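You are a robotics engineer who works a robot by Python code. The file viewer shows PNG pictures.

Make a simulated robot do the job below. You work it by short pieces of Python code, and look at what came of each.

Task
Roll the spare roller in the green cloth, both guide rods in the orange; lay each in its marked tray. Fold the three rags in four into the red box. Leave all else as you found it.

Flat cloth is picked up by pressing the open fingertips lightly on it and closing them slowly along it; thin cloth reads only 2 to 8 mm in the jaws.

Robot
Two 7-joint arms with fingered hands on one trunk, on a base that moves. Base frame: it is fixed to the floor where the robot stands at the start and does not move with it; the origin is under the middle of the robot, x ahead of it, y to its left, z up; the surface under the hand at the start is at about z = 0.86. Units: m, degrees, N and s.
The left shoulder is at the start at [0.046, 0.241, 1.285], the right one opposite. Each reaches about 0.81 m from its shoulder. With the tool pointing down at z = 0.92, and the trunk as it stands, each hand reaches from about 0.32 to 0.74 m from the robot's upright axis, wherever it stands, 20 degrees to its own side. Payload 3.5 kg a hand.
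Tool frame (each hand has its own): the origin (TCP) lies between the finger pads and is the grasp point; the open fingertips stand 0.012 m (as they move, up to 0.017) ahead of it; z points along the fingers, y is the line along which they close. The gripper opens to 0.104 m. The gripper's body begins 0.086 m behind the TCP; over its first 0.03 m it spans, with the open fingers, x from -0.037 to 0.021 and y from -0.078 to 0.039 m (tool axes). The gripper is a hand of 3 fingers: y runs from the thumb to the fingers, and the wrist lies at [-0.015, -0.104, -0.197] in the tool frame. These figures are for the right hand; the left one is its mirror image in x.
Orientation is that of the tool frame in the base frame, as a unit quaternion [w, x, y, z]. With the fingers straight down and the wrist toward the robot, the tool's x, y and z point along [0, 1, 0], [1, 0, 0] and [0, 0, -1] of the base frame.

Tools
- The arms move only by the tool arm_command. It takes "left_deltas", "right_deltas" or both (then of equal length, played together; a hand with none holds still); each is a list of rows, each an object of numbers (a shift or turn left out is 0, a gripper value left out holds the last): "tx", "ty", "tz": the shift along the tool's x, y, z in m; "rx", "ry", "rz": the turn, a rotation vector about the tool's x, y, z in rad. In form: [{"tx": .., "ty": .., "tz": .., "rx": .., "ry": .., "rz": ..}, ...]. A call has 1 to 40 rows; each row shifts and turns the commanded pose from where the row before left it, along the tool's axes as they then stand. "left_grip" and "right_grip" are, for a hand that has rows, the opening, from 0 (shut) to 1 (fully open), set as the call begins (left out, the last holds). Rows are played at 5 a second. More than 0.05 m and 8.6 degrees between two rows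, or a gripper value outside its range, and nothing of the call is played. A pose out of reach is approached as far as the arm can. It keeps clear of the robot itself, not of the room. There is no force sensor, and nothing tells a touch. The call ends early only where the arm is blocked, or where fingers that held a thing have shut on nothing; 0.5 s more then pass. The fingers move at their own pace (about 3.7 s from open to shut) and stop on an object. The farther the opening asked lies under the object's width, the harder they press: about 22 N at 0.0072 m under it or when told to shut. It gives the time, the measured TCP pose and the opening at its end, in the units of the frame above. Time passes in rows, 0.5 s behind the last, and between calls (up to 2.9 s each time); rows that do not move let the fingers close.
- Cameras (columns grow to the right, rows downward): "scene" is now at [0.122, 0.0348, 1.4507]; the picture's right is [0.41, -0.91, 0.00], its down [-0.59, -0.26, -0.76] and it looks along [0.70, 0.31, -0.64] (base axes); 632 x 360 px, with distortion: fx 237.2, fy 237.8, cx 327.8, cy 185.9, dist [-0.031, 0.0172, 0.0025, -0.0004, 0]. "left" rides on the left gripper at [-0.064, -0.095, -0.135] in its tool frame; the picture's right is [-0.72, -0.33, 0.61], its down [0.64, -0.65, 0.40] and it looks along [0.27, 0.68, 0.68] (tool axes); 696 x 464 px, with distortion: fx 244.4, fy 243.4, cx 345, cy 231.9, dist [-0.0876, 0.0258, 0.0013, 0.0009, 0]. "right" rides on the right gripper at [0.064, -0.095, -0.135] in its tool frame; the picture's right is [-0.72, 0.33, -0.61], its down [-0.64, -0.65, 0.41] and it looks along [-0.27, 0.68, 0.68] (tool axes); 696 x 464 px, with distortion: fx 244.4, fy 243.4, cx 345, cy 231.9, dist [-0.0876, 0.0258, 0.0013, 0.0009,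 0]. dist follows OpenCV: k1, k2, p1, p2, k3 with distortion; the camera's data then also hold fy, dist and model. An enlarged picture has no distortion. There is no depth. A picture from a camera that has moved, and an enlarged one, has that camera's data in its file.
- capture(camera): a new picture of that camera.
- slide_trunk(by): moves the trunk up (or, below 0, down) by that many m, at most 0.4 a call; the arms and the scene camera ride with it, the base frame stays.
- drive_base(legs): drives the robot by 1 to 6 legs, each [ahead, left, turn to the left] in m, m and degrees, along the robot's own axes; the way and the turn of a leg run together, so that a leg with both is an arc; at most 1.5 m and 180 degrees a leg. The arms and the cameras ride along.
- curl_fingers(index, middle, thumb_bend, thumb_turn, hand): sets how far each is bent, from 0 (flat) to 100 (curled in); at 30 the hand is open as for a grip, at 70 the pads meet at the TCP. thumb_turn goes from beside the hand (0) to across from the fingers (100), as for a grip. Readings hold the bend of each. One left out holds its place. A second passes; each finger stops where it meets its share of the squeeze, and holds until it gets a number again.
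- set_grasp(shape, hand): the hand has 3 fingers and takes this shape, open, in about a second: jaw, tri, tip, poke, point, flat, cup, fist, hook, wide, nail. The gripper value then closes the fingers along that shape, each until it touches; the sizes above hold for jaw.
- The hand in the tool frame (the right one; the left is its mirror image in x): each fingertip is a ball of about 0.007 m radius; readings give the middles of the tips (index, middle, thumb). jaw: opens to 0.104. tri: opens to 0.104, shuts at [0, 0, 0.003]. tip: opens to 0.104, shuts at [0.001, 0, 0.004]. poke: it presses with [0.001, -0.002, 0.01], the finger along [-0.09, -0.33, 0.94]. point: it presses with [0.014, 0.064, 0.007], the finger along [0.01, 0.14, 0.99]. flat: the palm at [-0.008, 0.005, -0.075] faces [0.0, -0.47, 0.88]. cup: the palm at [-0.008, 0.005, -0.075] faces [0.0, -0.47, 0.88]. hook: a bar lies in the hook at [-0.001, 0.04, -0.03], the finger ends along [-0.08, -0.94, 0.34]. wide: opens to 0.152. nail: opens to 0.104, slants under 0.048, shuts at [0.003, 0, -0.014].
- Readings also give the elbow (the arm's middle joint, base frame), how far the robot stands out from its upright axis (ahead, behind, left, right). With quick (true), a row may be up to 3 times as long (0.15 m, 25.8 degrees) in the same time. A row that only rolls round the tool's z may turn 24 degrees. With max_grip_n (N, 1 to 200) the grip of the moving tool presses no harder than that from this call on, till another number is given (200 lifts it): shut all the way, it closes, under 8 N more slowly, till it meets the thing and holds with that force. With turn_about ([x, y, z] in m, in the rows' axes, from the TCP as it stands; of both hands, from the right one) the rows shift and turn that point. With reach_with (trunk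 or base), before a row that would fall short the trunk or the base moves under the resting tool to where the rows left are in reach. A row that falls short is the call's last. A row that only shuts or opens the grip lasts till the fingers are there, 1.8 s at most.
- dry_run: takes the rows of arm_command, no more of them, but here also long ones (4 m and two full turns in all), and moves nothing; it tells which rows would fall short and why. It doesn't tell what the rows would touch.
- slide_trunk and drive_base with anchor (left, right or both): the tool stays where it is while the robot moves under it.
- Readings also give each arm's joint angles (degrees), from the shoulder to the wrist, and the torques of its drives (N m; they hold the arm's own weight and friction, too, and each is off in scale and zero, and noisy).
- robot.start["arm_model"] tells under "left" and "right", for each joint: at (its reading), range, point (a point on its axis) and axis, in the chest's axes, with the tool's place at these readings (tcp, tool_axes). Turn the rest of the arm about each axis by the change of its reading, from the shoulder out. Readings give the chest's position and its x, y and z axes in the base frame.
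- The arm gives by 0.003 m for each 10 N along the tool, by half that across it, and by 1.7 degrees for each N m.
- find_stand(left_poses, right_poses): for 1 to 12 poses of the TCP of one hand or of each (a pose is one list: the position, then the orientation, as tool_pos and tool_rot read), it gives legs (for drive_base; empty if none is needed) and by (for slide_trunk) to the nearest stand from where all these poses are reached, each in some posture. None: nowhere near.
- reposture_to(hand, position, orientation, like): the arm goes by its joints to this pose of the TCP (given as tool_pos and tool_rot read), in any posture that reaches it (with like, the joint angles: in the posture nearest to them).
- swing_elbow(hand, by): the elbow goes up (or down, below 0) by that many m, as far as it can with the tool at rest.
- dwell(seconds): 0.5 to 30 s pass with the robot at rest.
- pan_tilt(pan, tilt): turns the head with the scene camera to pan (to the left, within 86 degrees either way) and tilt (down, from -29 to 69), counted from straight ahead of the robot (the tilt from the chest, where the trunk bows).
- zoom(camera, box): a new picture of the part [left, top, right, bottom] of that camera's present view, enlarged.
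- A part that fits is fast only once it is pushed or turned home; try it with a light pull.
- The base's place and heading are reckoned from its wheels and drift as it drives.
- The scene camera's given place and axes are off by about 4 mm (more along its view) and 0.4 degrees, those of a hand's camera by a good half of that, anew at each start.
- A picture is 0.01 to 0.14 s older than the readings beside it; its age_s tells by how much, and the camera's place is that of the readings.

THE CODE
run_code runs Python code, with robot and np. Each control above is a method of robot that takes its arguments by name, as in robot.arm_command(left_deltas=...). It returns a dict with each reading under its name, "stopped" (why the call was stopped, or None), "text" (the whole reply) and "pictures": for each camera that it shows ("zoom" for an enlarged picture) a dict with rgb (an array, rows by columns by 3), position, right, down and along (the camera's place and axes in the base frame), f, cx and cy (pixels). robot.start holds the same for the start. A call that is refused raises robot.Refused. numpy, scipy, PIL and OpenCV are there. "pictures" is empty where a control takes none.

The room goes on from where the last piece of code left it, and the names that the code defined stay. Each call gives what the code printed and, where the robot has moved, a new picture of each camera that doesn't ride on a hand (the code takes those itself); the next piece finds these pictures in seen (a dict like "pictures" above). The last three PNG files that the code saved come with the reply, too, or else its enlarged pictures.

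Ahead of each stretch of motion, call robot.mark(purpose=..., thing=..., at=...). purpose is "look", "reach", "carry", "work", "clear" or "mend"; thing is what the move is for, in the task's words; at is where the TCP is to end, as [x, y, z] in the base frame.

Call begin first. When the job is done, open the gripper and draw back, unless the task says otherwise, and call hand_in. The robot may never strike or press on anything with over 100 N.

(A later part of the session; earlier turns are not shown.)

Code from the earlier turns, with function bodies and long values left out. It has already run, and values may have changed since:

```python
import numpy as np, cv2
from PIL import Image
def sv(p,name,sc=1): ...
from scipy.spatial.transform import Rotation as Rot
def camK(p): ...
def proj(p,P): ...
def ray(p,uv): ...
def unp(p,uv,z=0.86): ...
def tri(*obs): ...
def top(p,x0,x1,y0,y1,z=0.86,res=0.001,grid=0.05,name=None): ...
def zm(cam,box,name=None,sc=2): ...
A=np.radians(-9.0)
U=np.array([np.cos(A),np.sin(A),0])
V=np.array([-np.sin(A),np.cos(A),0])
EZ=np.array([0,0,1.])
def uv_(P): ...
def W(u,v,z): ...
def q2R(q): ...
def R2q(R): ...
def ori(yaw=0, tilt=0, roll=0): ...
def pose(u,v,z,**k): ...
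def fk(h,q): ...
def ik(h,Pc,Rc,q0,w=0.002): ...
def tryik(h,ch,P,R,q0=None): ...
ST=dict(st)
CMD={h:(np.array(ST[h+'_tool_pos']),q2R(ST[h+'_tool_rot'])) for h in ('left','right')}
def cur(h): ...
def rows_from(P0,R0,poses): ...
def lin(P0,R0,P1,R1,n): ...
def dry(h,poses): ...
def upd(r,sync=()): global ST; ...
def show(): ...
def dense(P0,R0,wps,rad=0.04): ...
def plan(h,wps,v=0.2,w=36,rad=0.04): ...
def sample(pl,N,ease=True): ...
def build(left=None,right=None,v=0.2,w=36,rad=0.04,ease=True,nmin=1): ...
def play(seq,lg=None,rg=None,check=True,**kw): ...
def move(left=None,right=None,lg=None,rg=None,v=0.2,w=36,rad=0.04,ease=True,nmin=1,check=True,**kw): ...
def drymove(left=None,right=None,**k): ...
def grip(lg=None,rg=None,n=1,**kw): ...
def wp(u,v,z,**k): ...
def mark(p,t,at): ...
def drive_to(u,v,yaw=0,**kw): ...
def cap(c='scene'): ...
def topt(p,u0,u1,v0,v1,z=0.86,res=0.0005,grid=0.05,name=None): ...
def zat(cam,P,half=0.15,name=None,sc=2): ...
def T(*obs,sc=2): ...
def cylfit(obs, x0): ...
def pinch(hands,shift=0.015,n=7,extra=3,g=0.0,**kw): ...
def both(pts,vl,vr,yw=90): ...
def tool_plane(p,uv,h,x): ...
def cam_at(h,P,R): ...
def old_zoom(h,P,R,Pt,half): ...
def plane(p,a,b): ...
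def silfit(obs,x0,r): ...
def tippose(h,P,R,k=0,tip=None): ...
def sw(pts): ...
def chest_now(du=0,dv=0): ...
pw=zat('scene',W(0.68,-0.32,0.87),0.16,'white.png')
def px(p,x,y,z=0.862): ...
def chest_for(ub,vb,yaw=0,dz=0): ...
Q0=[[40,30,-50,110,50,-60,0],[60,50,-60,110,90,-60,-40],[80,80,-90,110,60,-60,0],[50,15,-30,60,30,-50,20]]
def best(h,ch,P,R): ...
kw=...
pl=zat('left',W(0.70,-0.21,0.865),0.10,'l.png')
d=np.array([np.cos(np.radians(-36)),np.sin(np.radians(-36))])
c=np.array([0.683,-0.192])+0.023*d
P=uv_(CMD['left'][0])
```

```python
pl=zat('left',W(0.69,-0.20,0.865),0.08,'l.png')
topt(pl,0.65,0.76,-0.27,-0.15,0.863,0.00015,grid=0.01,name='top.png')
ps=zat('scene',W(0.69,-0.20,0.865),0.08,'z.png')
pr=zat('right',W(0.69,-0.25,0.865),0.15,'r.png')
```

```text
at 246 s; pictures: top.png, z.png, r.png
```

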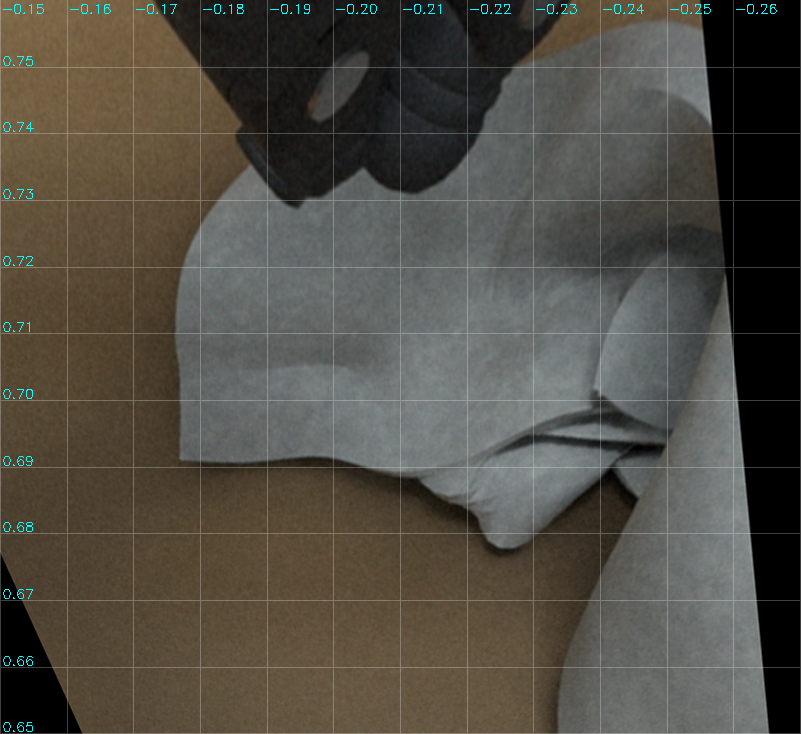

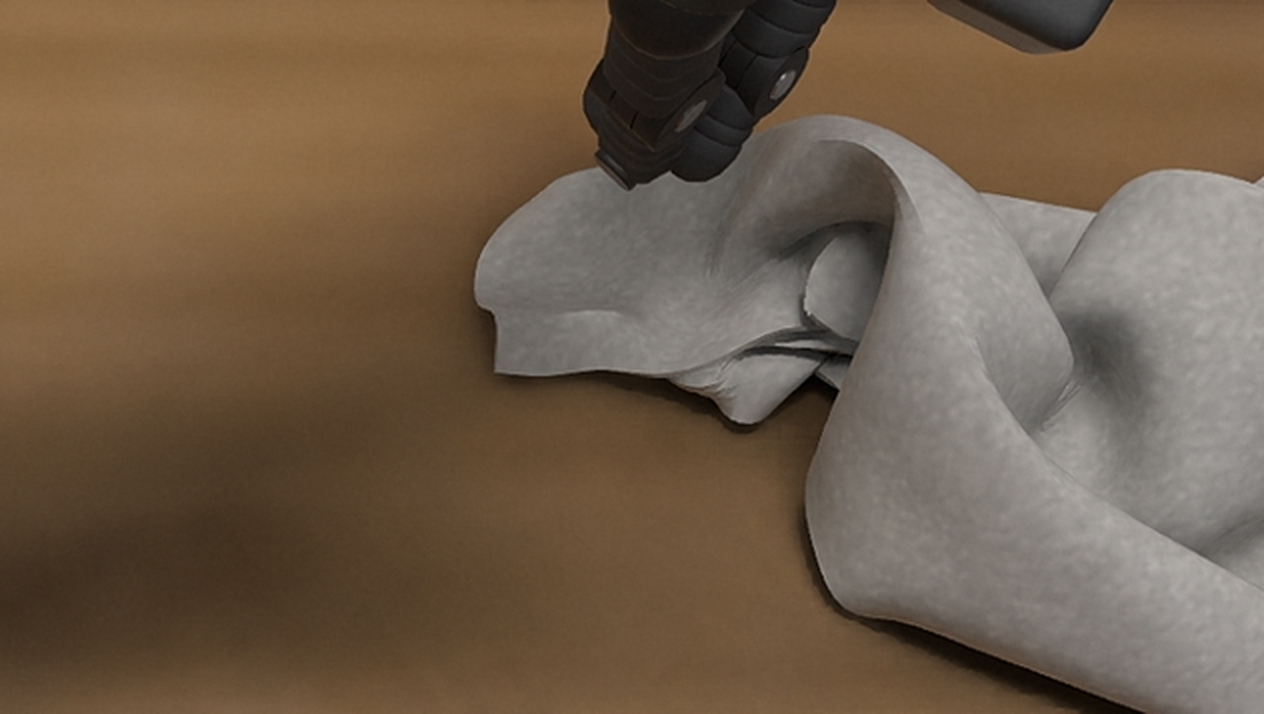

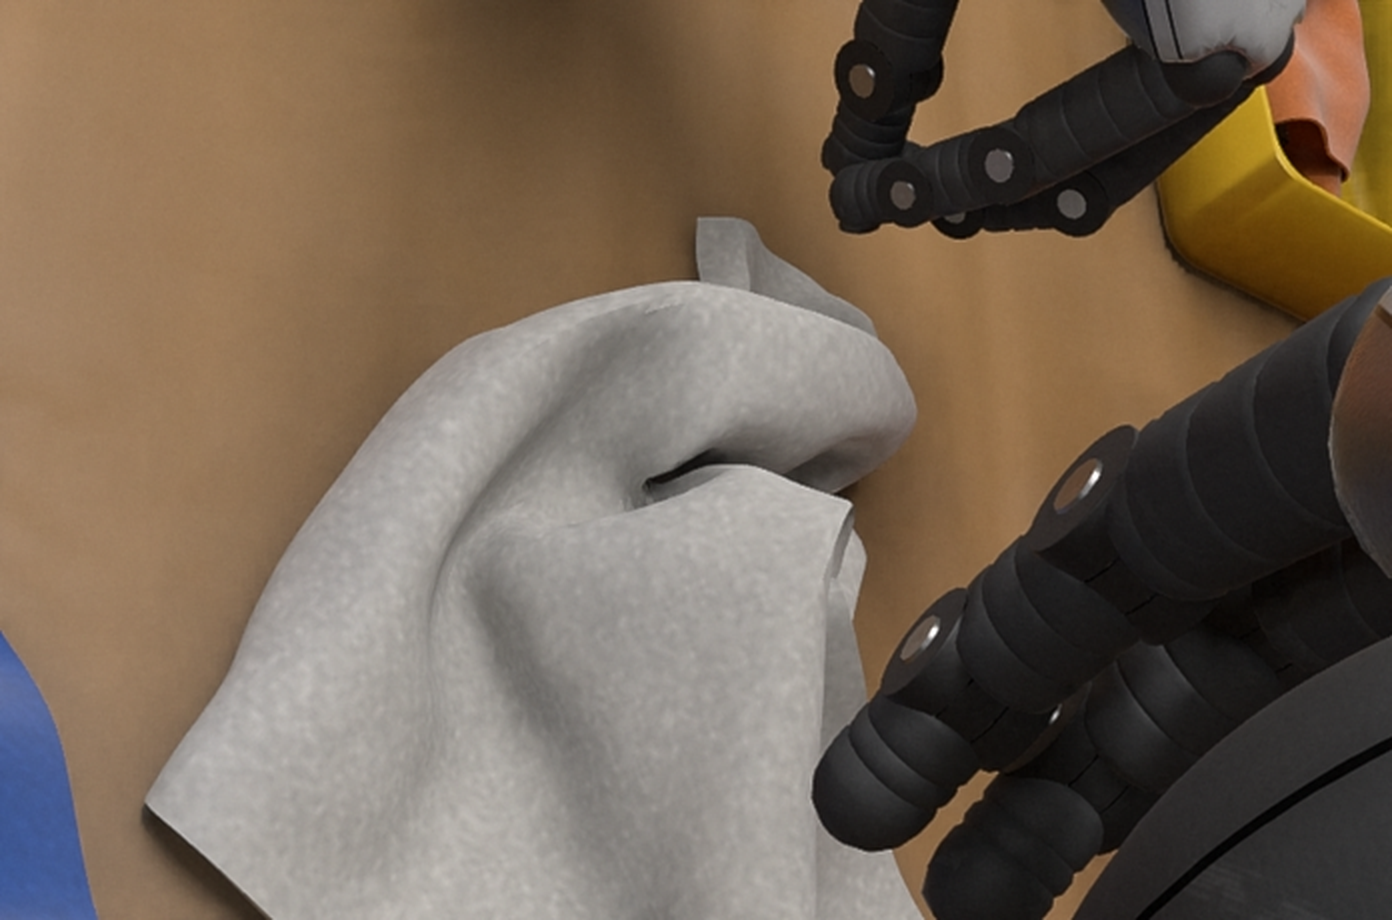

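```python
print(T((ps,(497,372)),(pr,(698,218))))
print(px(ps,497,372),px(pr,698,218))
zat('right',W(0.925,-0.06,0.875),0.05,'r.png')
```

```text
[ 0.6918 -0.1733  0.8604] [0.0003, 0.0003]
[ 0.65621452 -0.27939475  0.86040975]
[ 0.6909 -0.1728  0.862 ] [ 0.6904 -0.1752  0.862 ]
at 246 s; pictures: r.png
```

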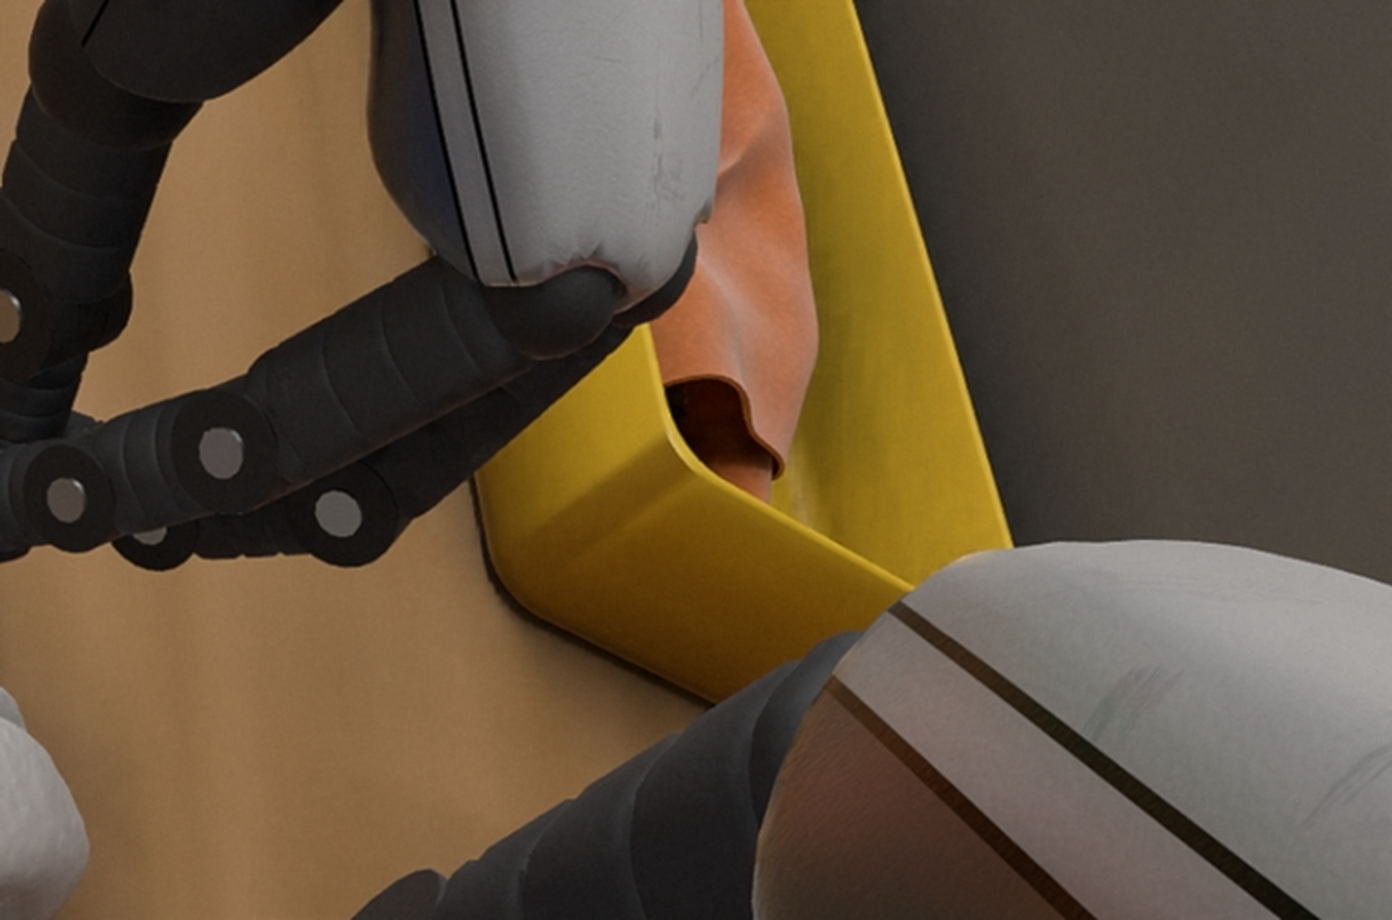

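```python
p=zat('right',W(0.925,-0.06,0.875),0.03)
im=p['rgb'].astype(float)/255
crop=im[140:280,290:450]
g=(np.clip(crop*2.5,0,1)**0.5*255).astype(np.uint8)
Image.fromarray(g).resize((160*7,140*7),Image.BICUBIC).save('r.png')
```

```text
at 246 s; pictures: r.png
```

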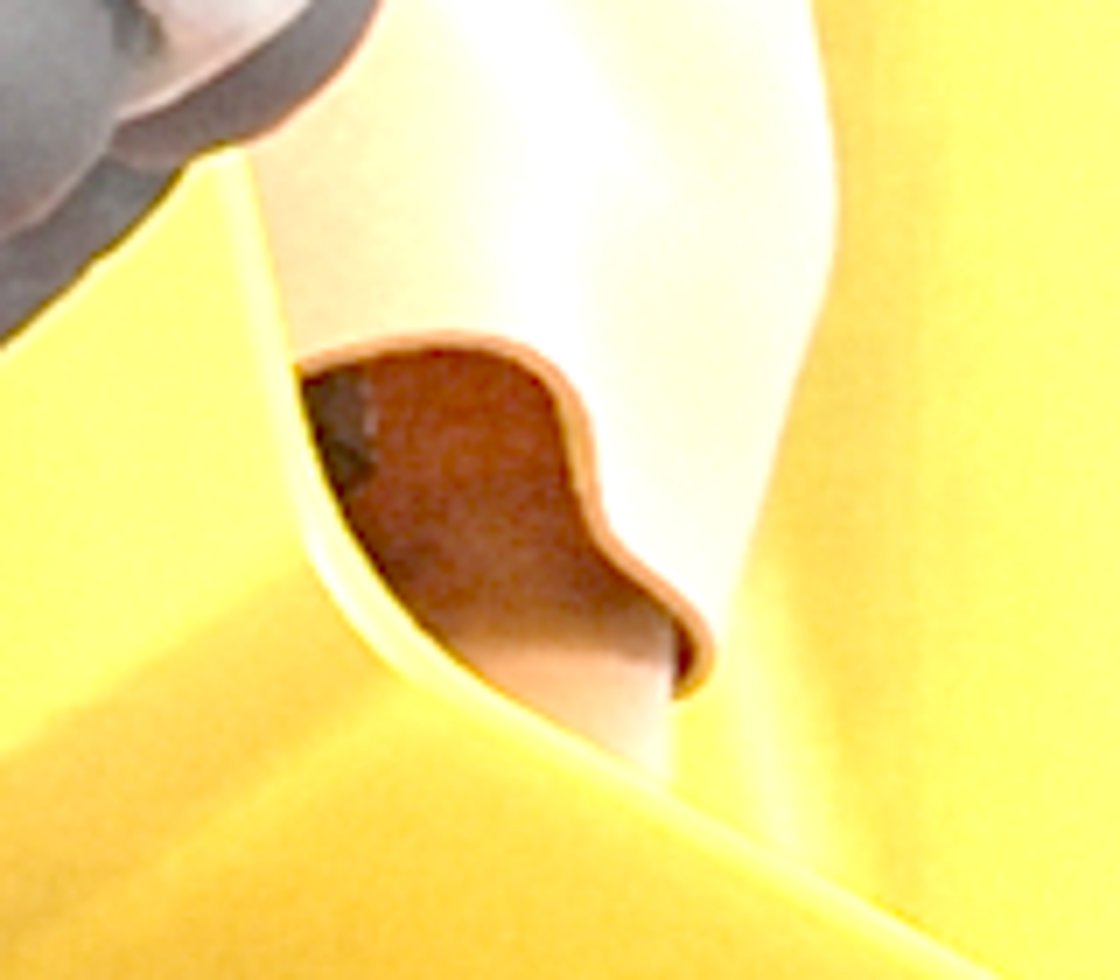

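```python
mark('look','guide rods in the orange cloth',W(0.81,-0.29,1.0))
kw=dict(right=[wp(0.81,-0.29,1.0,yaw=68)])
print(drymove(**kw))
move(**kw)
show()
p=zat('right',W(0.925,-0.055,0.875),0.03,'r.png')
im=p['rgb'].astype(float)/255
g=(np.clip(im*1.8,0,1)**0.55*255).astype(np.uint8)
Image.fromarray(g).resize((1392,920),Image.BICUBIC).save('rb.png')
```

```text
every row is in reach
right fingertips at the last pose, as now bent (base frame): [[0.762, -0.389, 0.996], [0.776, -0.399, 0.996], [0.742, -0.435, 0.997]]
left uvz [ 0.7009 -0.197   0.9201] cmd-meas [-0.0001  0.0011 -0.0001] dang 0.2 open 0.0 jaw q [89, -6, -85, 70, 55, -63, 42] elb [0.54 0.14 1.11]
right uvz [ 0.8099 -0.2906  1.0005] cmd-meas [ 0.0001  0.0006 -0.0005] dang 0.3 open 0.0318 jaw q [94, 33, -67, 47, 104, -81, -57] elb [ 0.51 -0.42  1.15]
base [ 0.1671 -0.0338] -9.1 chest z 1.1676 t 247.9
at 248 s; pictures: scene, r.png, rb.png
```

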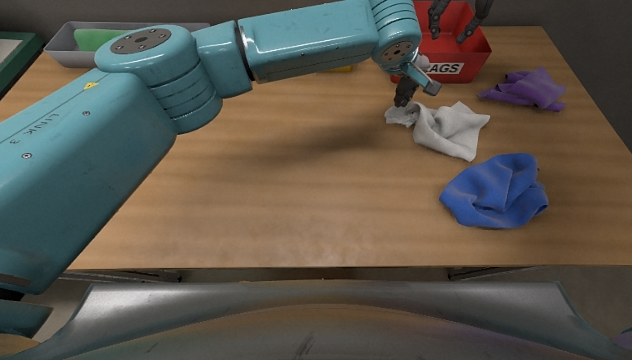

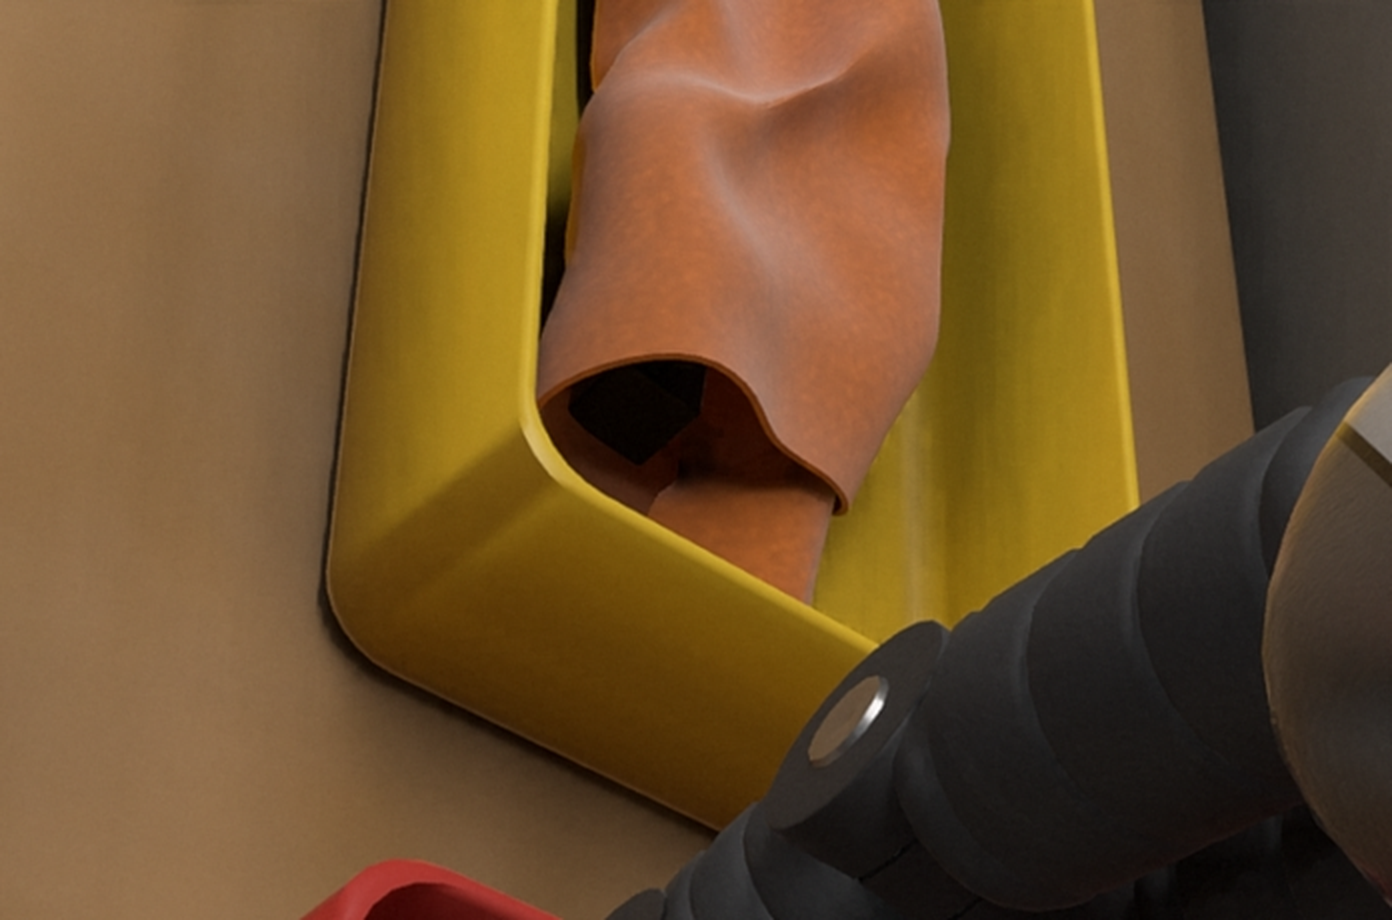

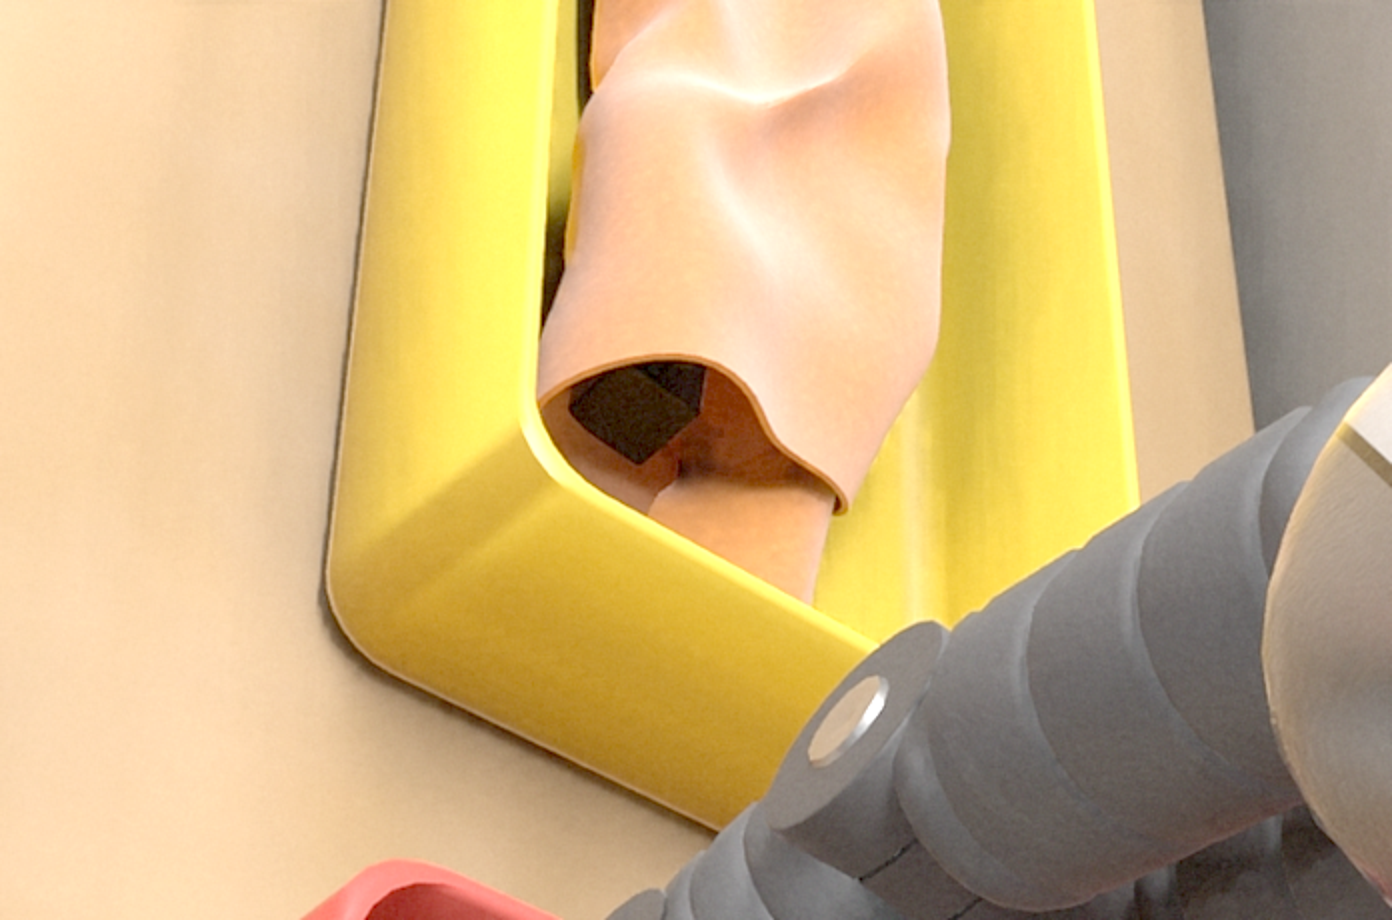

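```python
for q,z in [((640,465),0.867),((570,410),0.875),((700,415),0.875),((655,357),0.892),((845,508),0.868),((660,490),0.872),((815,600),0.868)]: print(q,px(p,*q,z=z))
p2=zat('right',W(0.93,0.10,0.875),0.07,'r.png')
ps=zat('scene',W(0.93,0.16,0.875),0.10,'z.png')
```

```text
(640, 465) [ 0.9199 -0.0506  0.867 ]
(570, 410) [ 0.9002 -0.0565  0.875 ]
(700, 415) [ 0.9254 -0.0425  0.875 ]
(655, 357) [ 0.903  -0.0565  0.892 ]
(845, 508) [ 0.9625 -0.0364  0.868 ]
(660, 490) [ 0.9201 -0.0591  0.872 ]
(815, 600) [ 0.9555 -0.0598  0.868 ]
at 248 s; pictures: r.png, z.png
```

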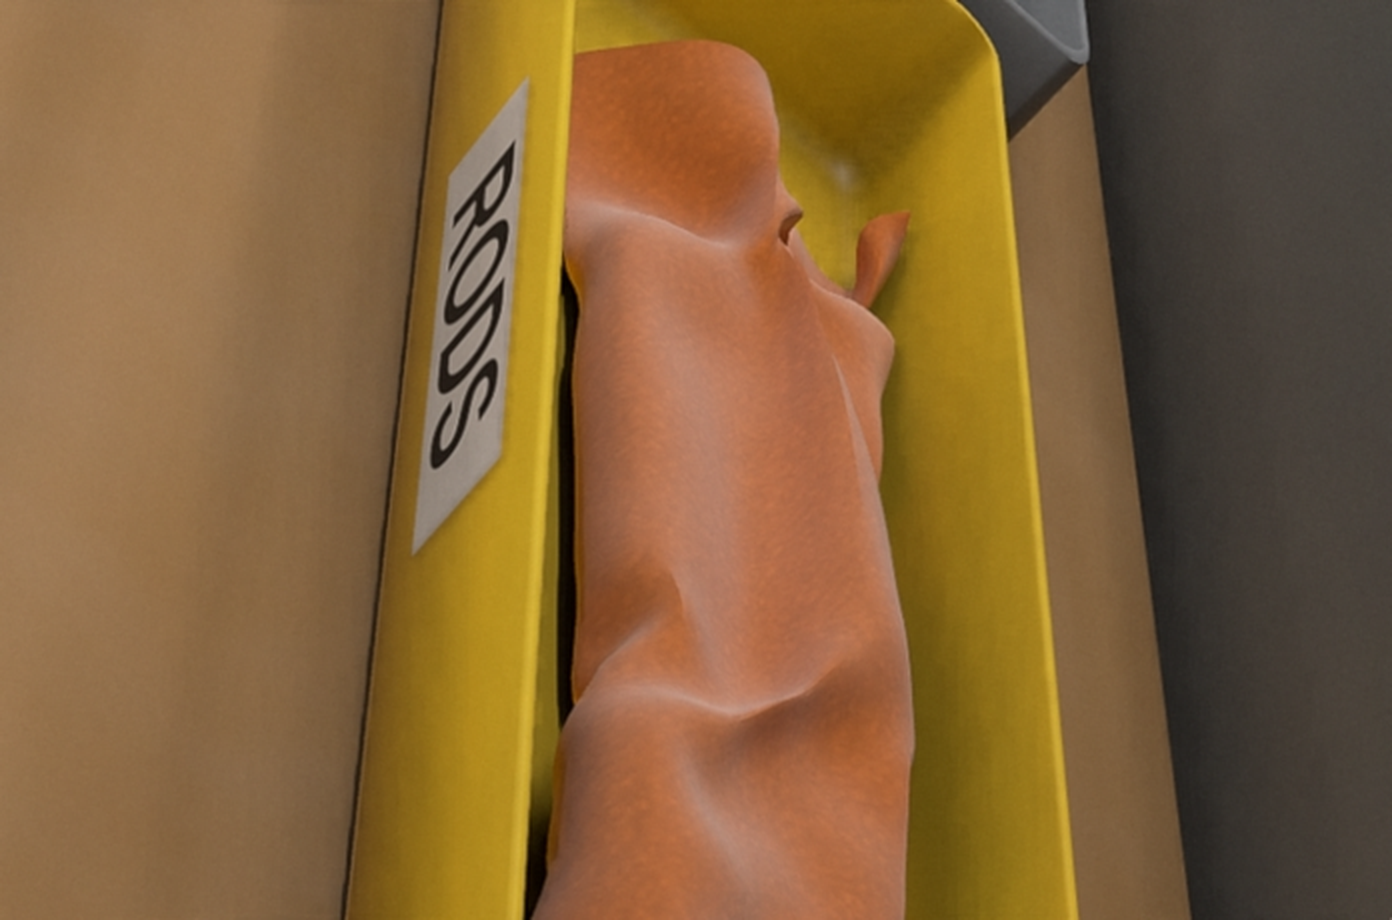

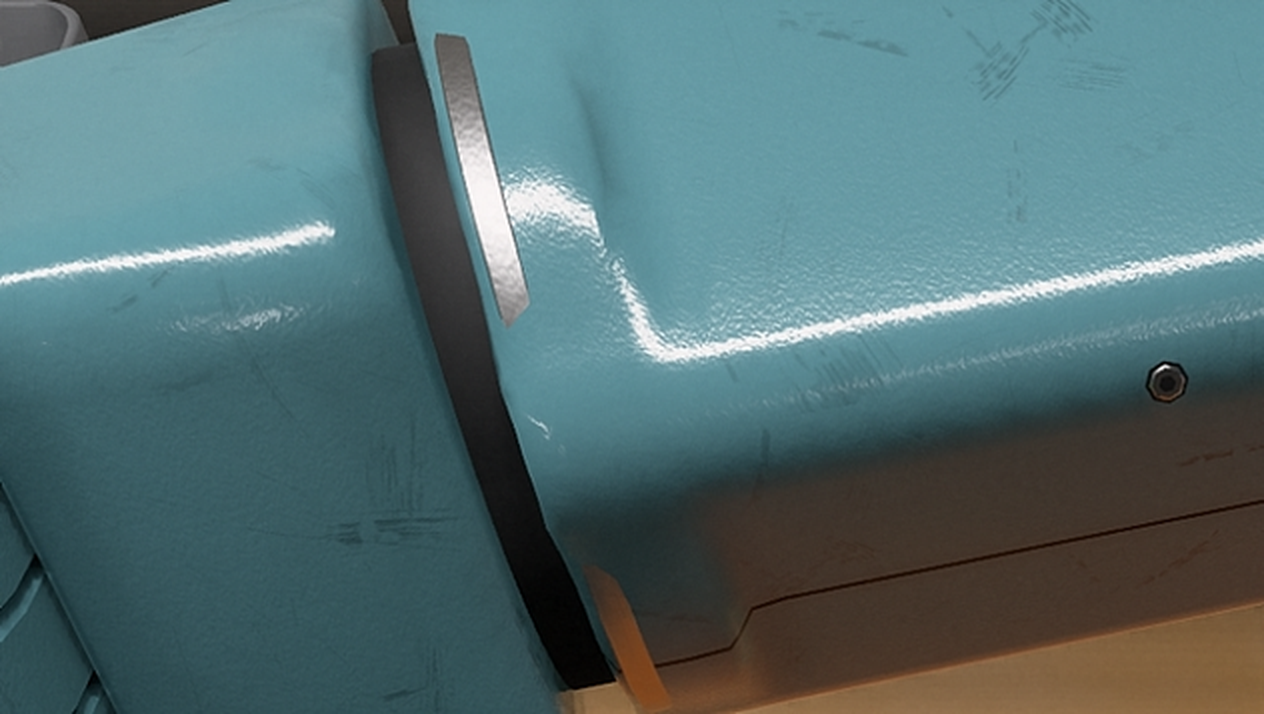

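```python
mark('mend','orange cloth',W(0.95,0.19,0.886))
drive_to(0.171,0.080,0)
show()
kw=dict(left=[wp(0.76,0.08,0.96,yaw=-20,tilt=5),wp(0.89,0.19,0.955,yaw=0,tilt=12),wp(0.945,0.19,0.935,tilt=14)],
        right=[wp(0.83,-0.10,0.99,yaw=35,tilt=5),wp(0.90,-0.025,0.96,yaw=3,tilt=12),wp(0.945,-0.018,0.935,tilt=14)])
print(drymove(**kw))
move(**kw,lg=0.036/0.104,rg=0.036/0.104,w=40)
show()
pl=zat('left',W(0.95,0.18,0.875),0.07,'l.png'); pr=zat('right',W(0.95,-0.01,0.88),0.07,'r.png')
ps=zat('scene',W(0.94,0.085,0.89),0.2,'z.png')
```

```text
left uvz [ 0.7042 -0.0803  0.9202] cmd-meas [0. 0. 0.] dang 0.0 open 0.0 jaw q [89, -6, -85, 70, 55, -63, 42] elb [0.54 0.26 1.11]
right uvz [ 0.8134 -0.1746  1.0004] cmd-meas [0. 0. 0.] dang 0.0 open 0.0318 jaw q [94, 34, -67, 47, 104, -80, -57] elb [ 0.51 -0.3   1.15]
base [0.1708 0.0817] -8.8 chest z 1.1676 t 249.4
every row is in reach
left fingertips at the last pose, as now bent (base frame): [[0.966, 0.032, 0.932], [0.969, 0.05, 0.932], [0.959, 0.042, 0.932]]
right fingertips at the last pose, as now bent (base frame): [[0.956, -0.164, 0.937], [0.953, -0.181, 0.937], [0.907, -0.162, 0.926]]
left uvz [0.945  0.1898 0.9353] cmd-meas [ 0.      0.0002 -0.0003] dang 0.3 open 0.0365 jaw q [89, 7, -80, 40, 43, -47, 46] elb [0.55 0.33 1.12]
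right uvz [ 0.9447 -0.0175  0.9353] cmd-meas [ 0.0003 -0.0005 -0.0003] dang 0.1 open 0.0341 jaw q [90, 6, -80, 39, 42, -47, 47] elb [ 0.55 -0.16  1.12]
base [0.1708 0.0822] -8.8 chest z 1.1678 t 252.3
at 252 s; pictures: scene, l.png, r.png, z.png
```

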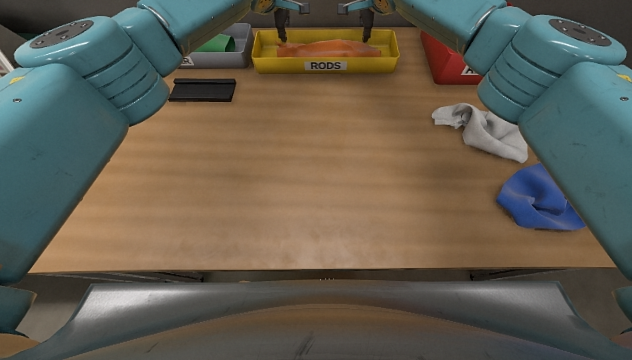

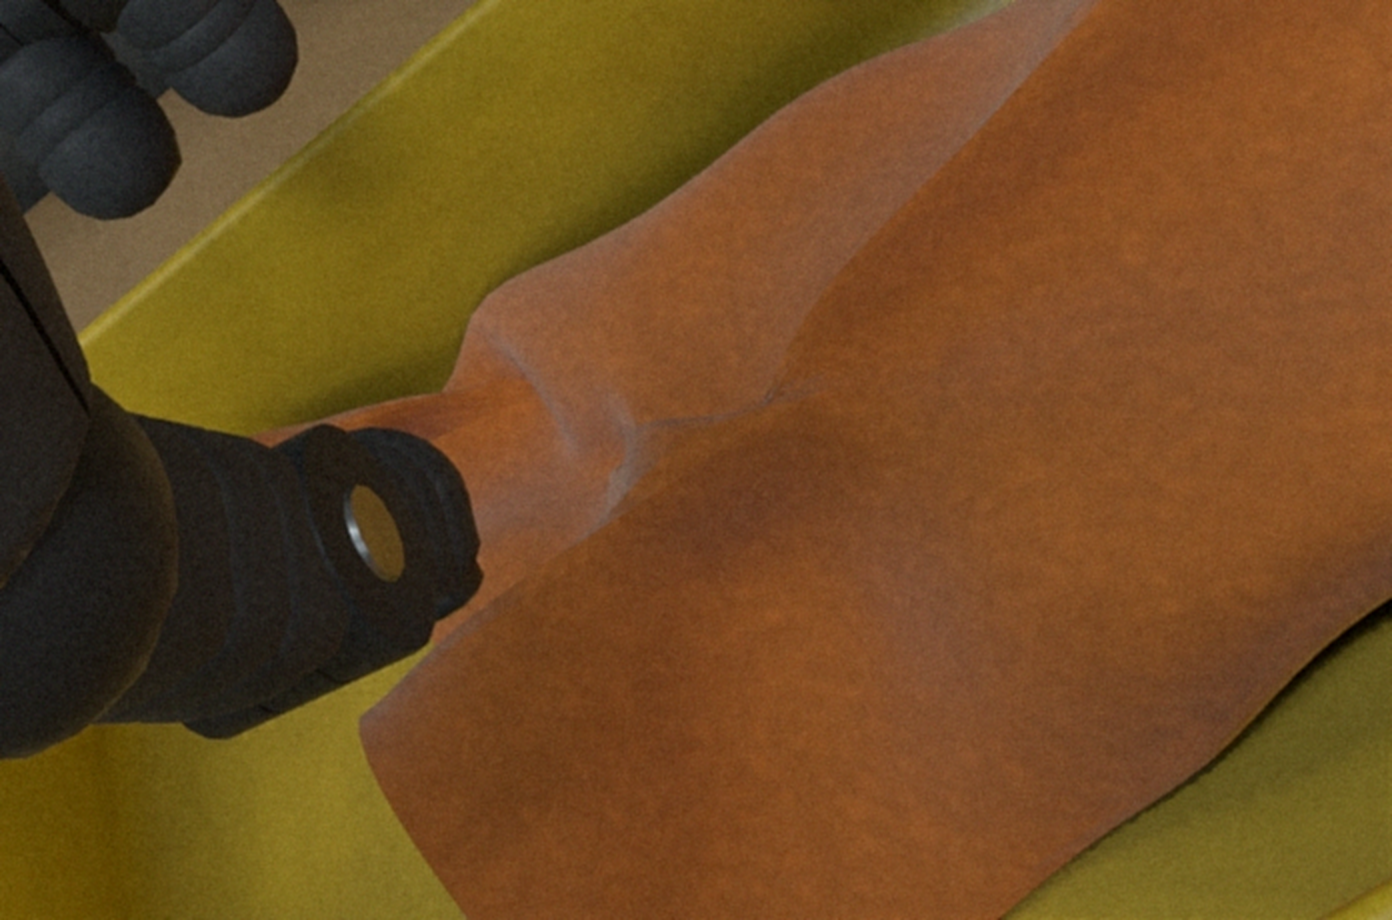

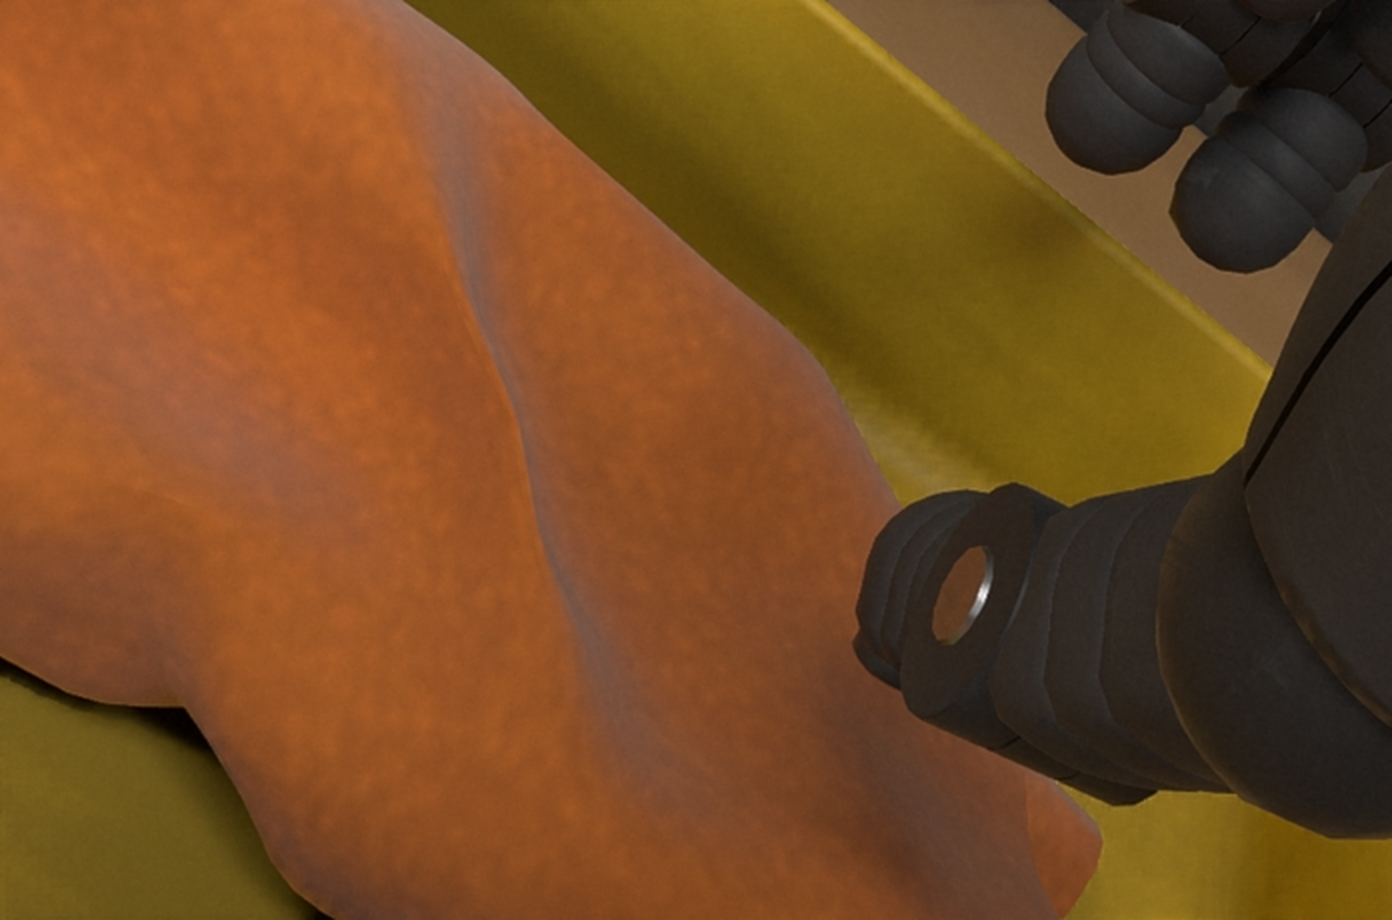

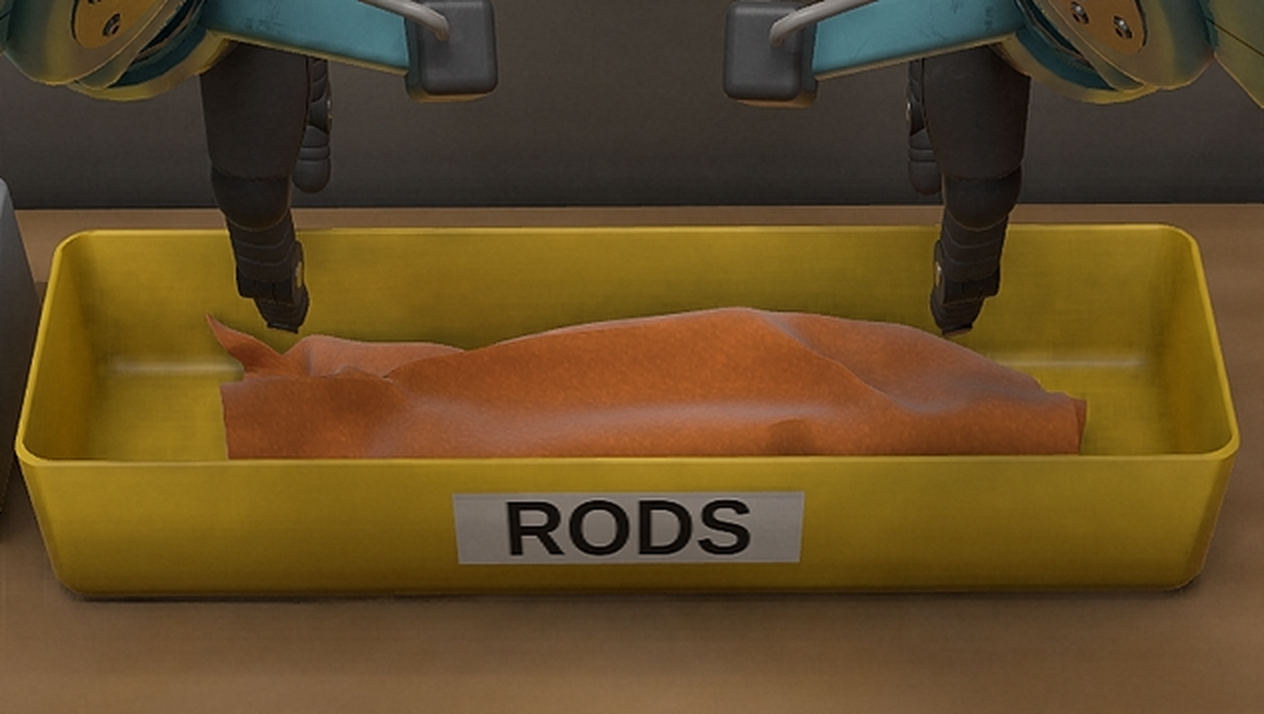

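```python
def orange_mask(im):
    im=im.astype(float); r,g,b=im[...,0],im[...,1],im[...,2]
    return (r>1.28*g)&(r>70)&(g<2.6*b+25)|((r>1.55*g)&(r>60))
pl2=zat('left',W(0.94,0.13,0.88),0.16); pr2=zat('right',W(0.94,0.03,0.88),0.16)
us=np.arange(0.87,1.0,0.001); zs=np.arange(0.863,0.92,0.001)
Uu,Zz=np.meshgrid(us,zs[::-1]); tiles=[]
for v in (0.19,0.16,0.13,0.11,0.08,0.05,0.02,0.0,-0.02):
    P=Uu.reshape(-1,1)*U+v*V+Zz.reshape(-1,1)*EZ
    out=np.zeros(Uu.shape+(3,),np.uint8)
    for k,p in enumerate((ps,pl2,pr2)):
        m=orange_mask(p['rgb']).astype(np.uint8)*255
        uv=np.nan_to_num(proj(p,P),nan=-10).astype(np.float32).reshape(Uu.shape+(2,))
        out[...,k]=cv2.remap(m,uv[...,0],uv[...,1],cv2.INTER_NEAREST,borderValue=120)
    out=cv2.resize(out,None,fx=3.4,fy=3.4,interpolation=cv2.INTER_NEAREST)
    for g in np.arange(0.88,1.0,0.02): x=int((g-0.87)*3400); cv2.line(out,(x,0),(x,999),(90,90,90),1); cv2.putText(out,'%.2f'%g,(x,out.shape[0]-3),0,0.35,(255,128,0),1)
    for g in (0.88,0.90): y=int((0.919-g)*3400); cv2.line(out,(0,y),(999,y),(90,90,90),1); cv2.putText(out,'%.2f'%g,(0,y),0,0.35,(255,128,0),1)
    cv2.putText(out,'v=%.2f'%v,(200,14),0,0.5,(255,128,0),1); tiles.append(out)
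Image.fromarray(np.vstack([np.hstack(tiles[i:i+3]) for i in (0,3,6)])).save('sec.png')
```

```text
at 252 s; pictures: sec.png
```

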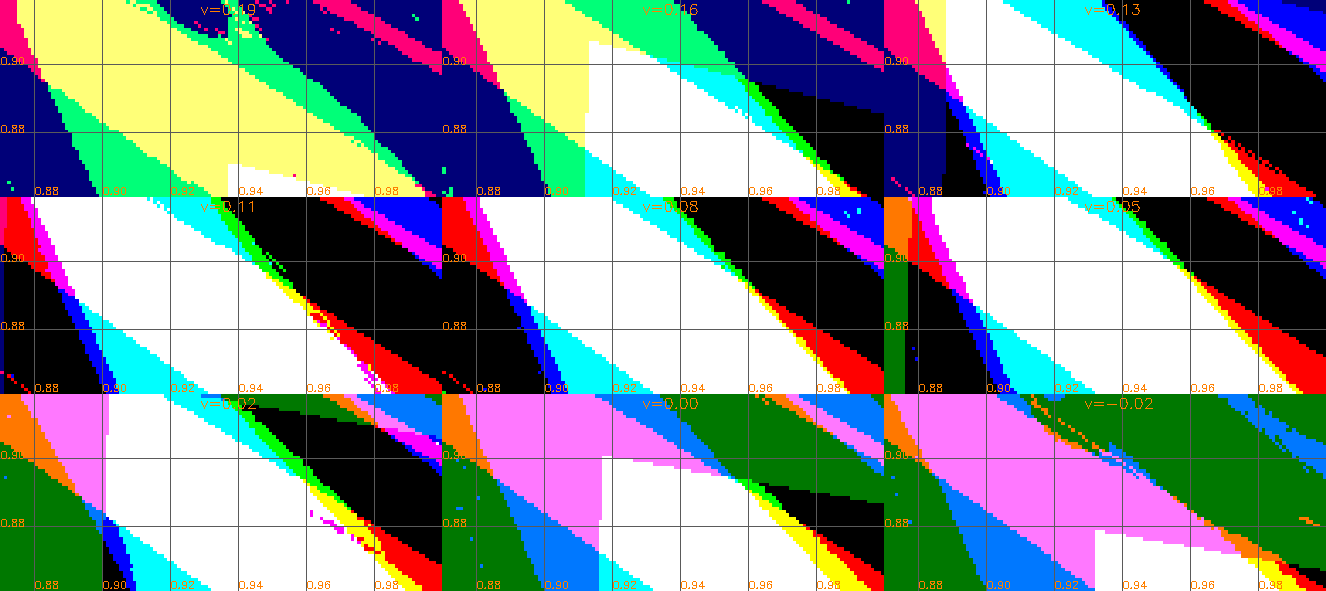

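```python
ch=chest_for(0.168,-0.04,-14,-0.12)
for P in (wp(0.945,0.19,0.935,tilt=14),wp(0.932,0.063,0.875,tilt=2),wp(0.93,0.063,0.94,tilt=2),wp(0.66,0.07,0.875,tilt=0),wp(0.62,0.07,0.875,tilt=0)): print(best('left',ch,*P))
mark('mend','guide rods in the orange cloth',W(0.932,0.063,0.876))
move(right=[wp(0.90,-0.03,0.965,tilt=12),wp(0.76,-0.08,0.99,yaw=35,tilt=4),wp(0.66,-0.12,0.99,yaw=65)],v=0.25,w=40)
drive_to(0.168,-0.04,-14,anchor='left')
show()
kw=dict(left=[wp(0.932,0.063,0.925,tilt=2)])
print(drymove(**kw))
move(**kw,lg=0.054/0.104)
show()
pl=zat('left',W(0.93,0.06,0.88),0.12,'l.png')
a=topt(pl,0.85,1.0,-0.03,0.16,0.907,0.0003,grid=0.02); b=topt(pl,0.85,1.0,-0.03,0.16,0.872,0.0003,grid=0.02)
Image.fromarray(np.hstack([a,b])).save('top.png')
```

```text
(array([ 61.,  40., -32.,  73.,  29., -62.,  28.]), np.float64(0.0), array([0.54, 0.3 , 1.03]))
(array([ 69.,  23., -43.,  57.,  27., -67.,  35.]), np.float64(0.0), array([0.58, 0.21, 1.04]))
(array([ 75.,  25., -42.,  62.,  29., -76.,  34.]), np.float64(0.0), array([0.58, 0.22, 1.06]))
(array([  29.,   34.,  -28.,  133.,   14., -106.,   53.]), np.float64(0.0), array([0.45, 0.3 , 0.93]))
(array([  24.,   32.,  -28.,  141.,    9., -110.,   53.]), np.float64(0.0), array([0.42, 0.3 , 0.92]))
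left uvz [0.9438 0.1881 0.9351] cmd-meas [0. 0. 0.] dang 0.0 open 0.0365 jaw q [85, 52, -80, 73, 46, -48, 50] elb [0.55 0.34 1.12]
right uvz [ 0.5911 -0.3579  0.9895] cmd-meas [0. 0. 0.] dang 0.0 open 0.0341 jaw q [90, 60, -74, 108, 100, -64, -20] elb [ 0.29 -0.58  1.14]
base [ 0.1657 -0.0417] -23.0 chest z 1.168 t 258.4
every row is in reach
left fingertips at the last pose, as now bent (base frame): [[0.954, -0.093, 0.922], [0.957, -0.077, 0.922], [0.905, -0.079, 0.921]]
left uvz [0.9317 0.0635 0.9253] cmd-meas [ 0.0003 -0.0005 -0.0003] dang 0.2 open 0.0526 jaw q [90, 32, -81, 60, 52, -61, 49] elb [0.59 0.24 1.12]
right uvz [ 0.5909 -0.3578  0.9897] cmd-meas [ 0.0002 -0.0001 -0.0002] dang 0.0 open 0.0341 jaw q [90, 60, -74, 108, 100, -64, -20] elb [ 0.29 -0.58  1.14]
base [ 0.1657 -0.0418] -23.0 chest z 1.1686 t 260.0
at 260 s; pictures: scene, l.png, top.png
```

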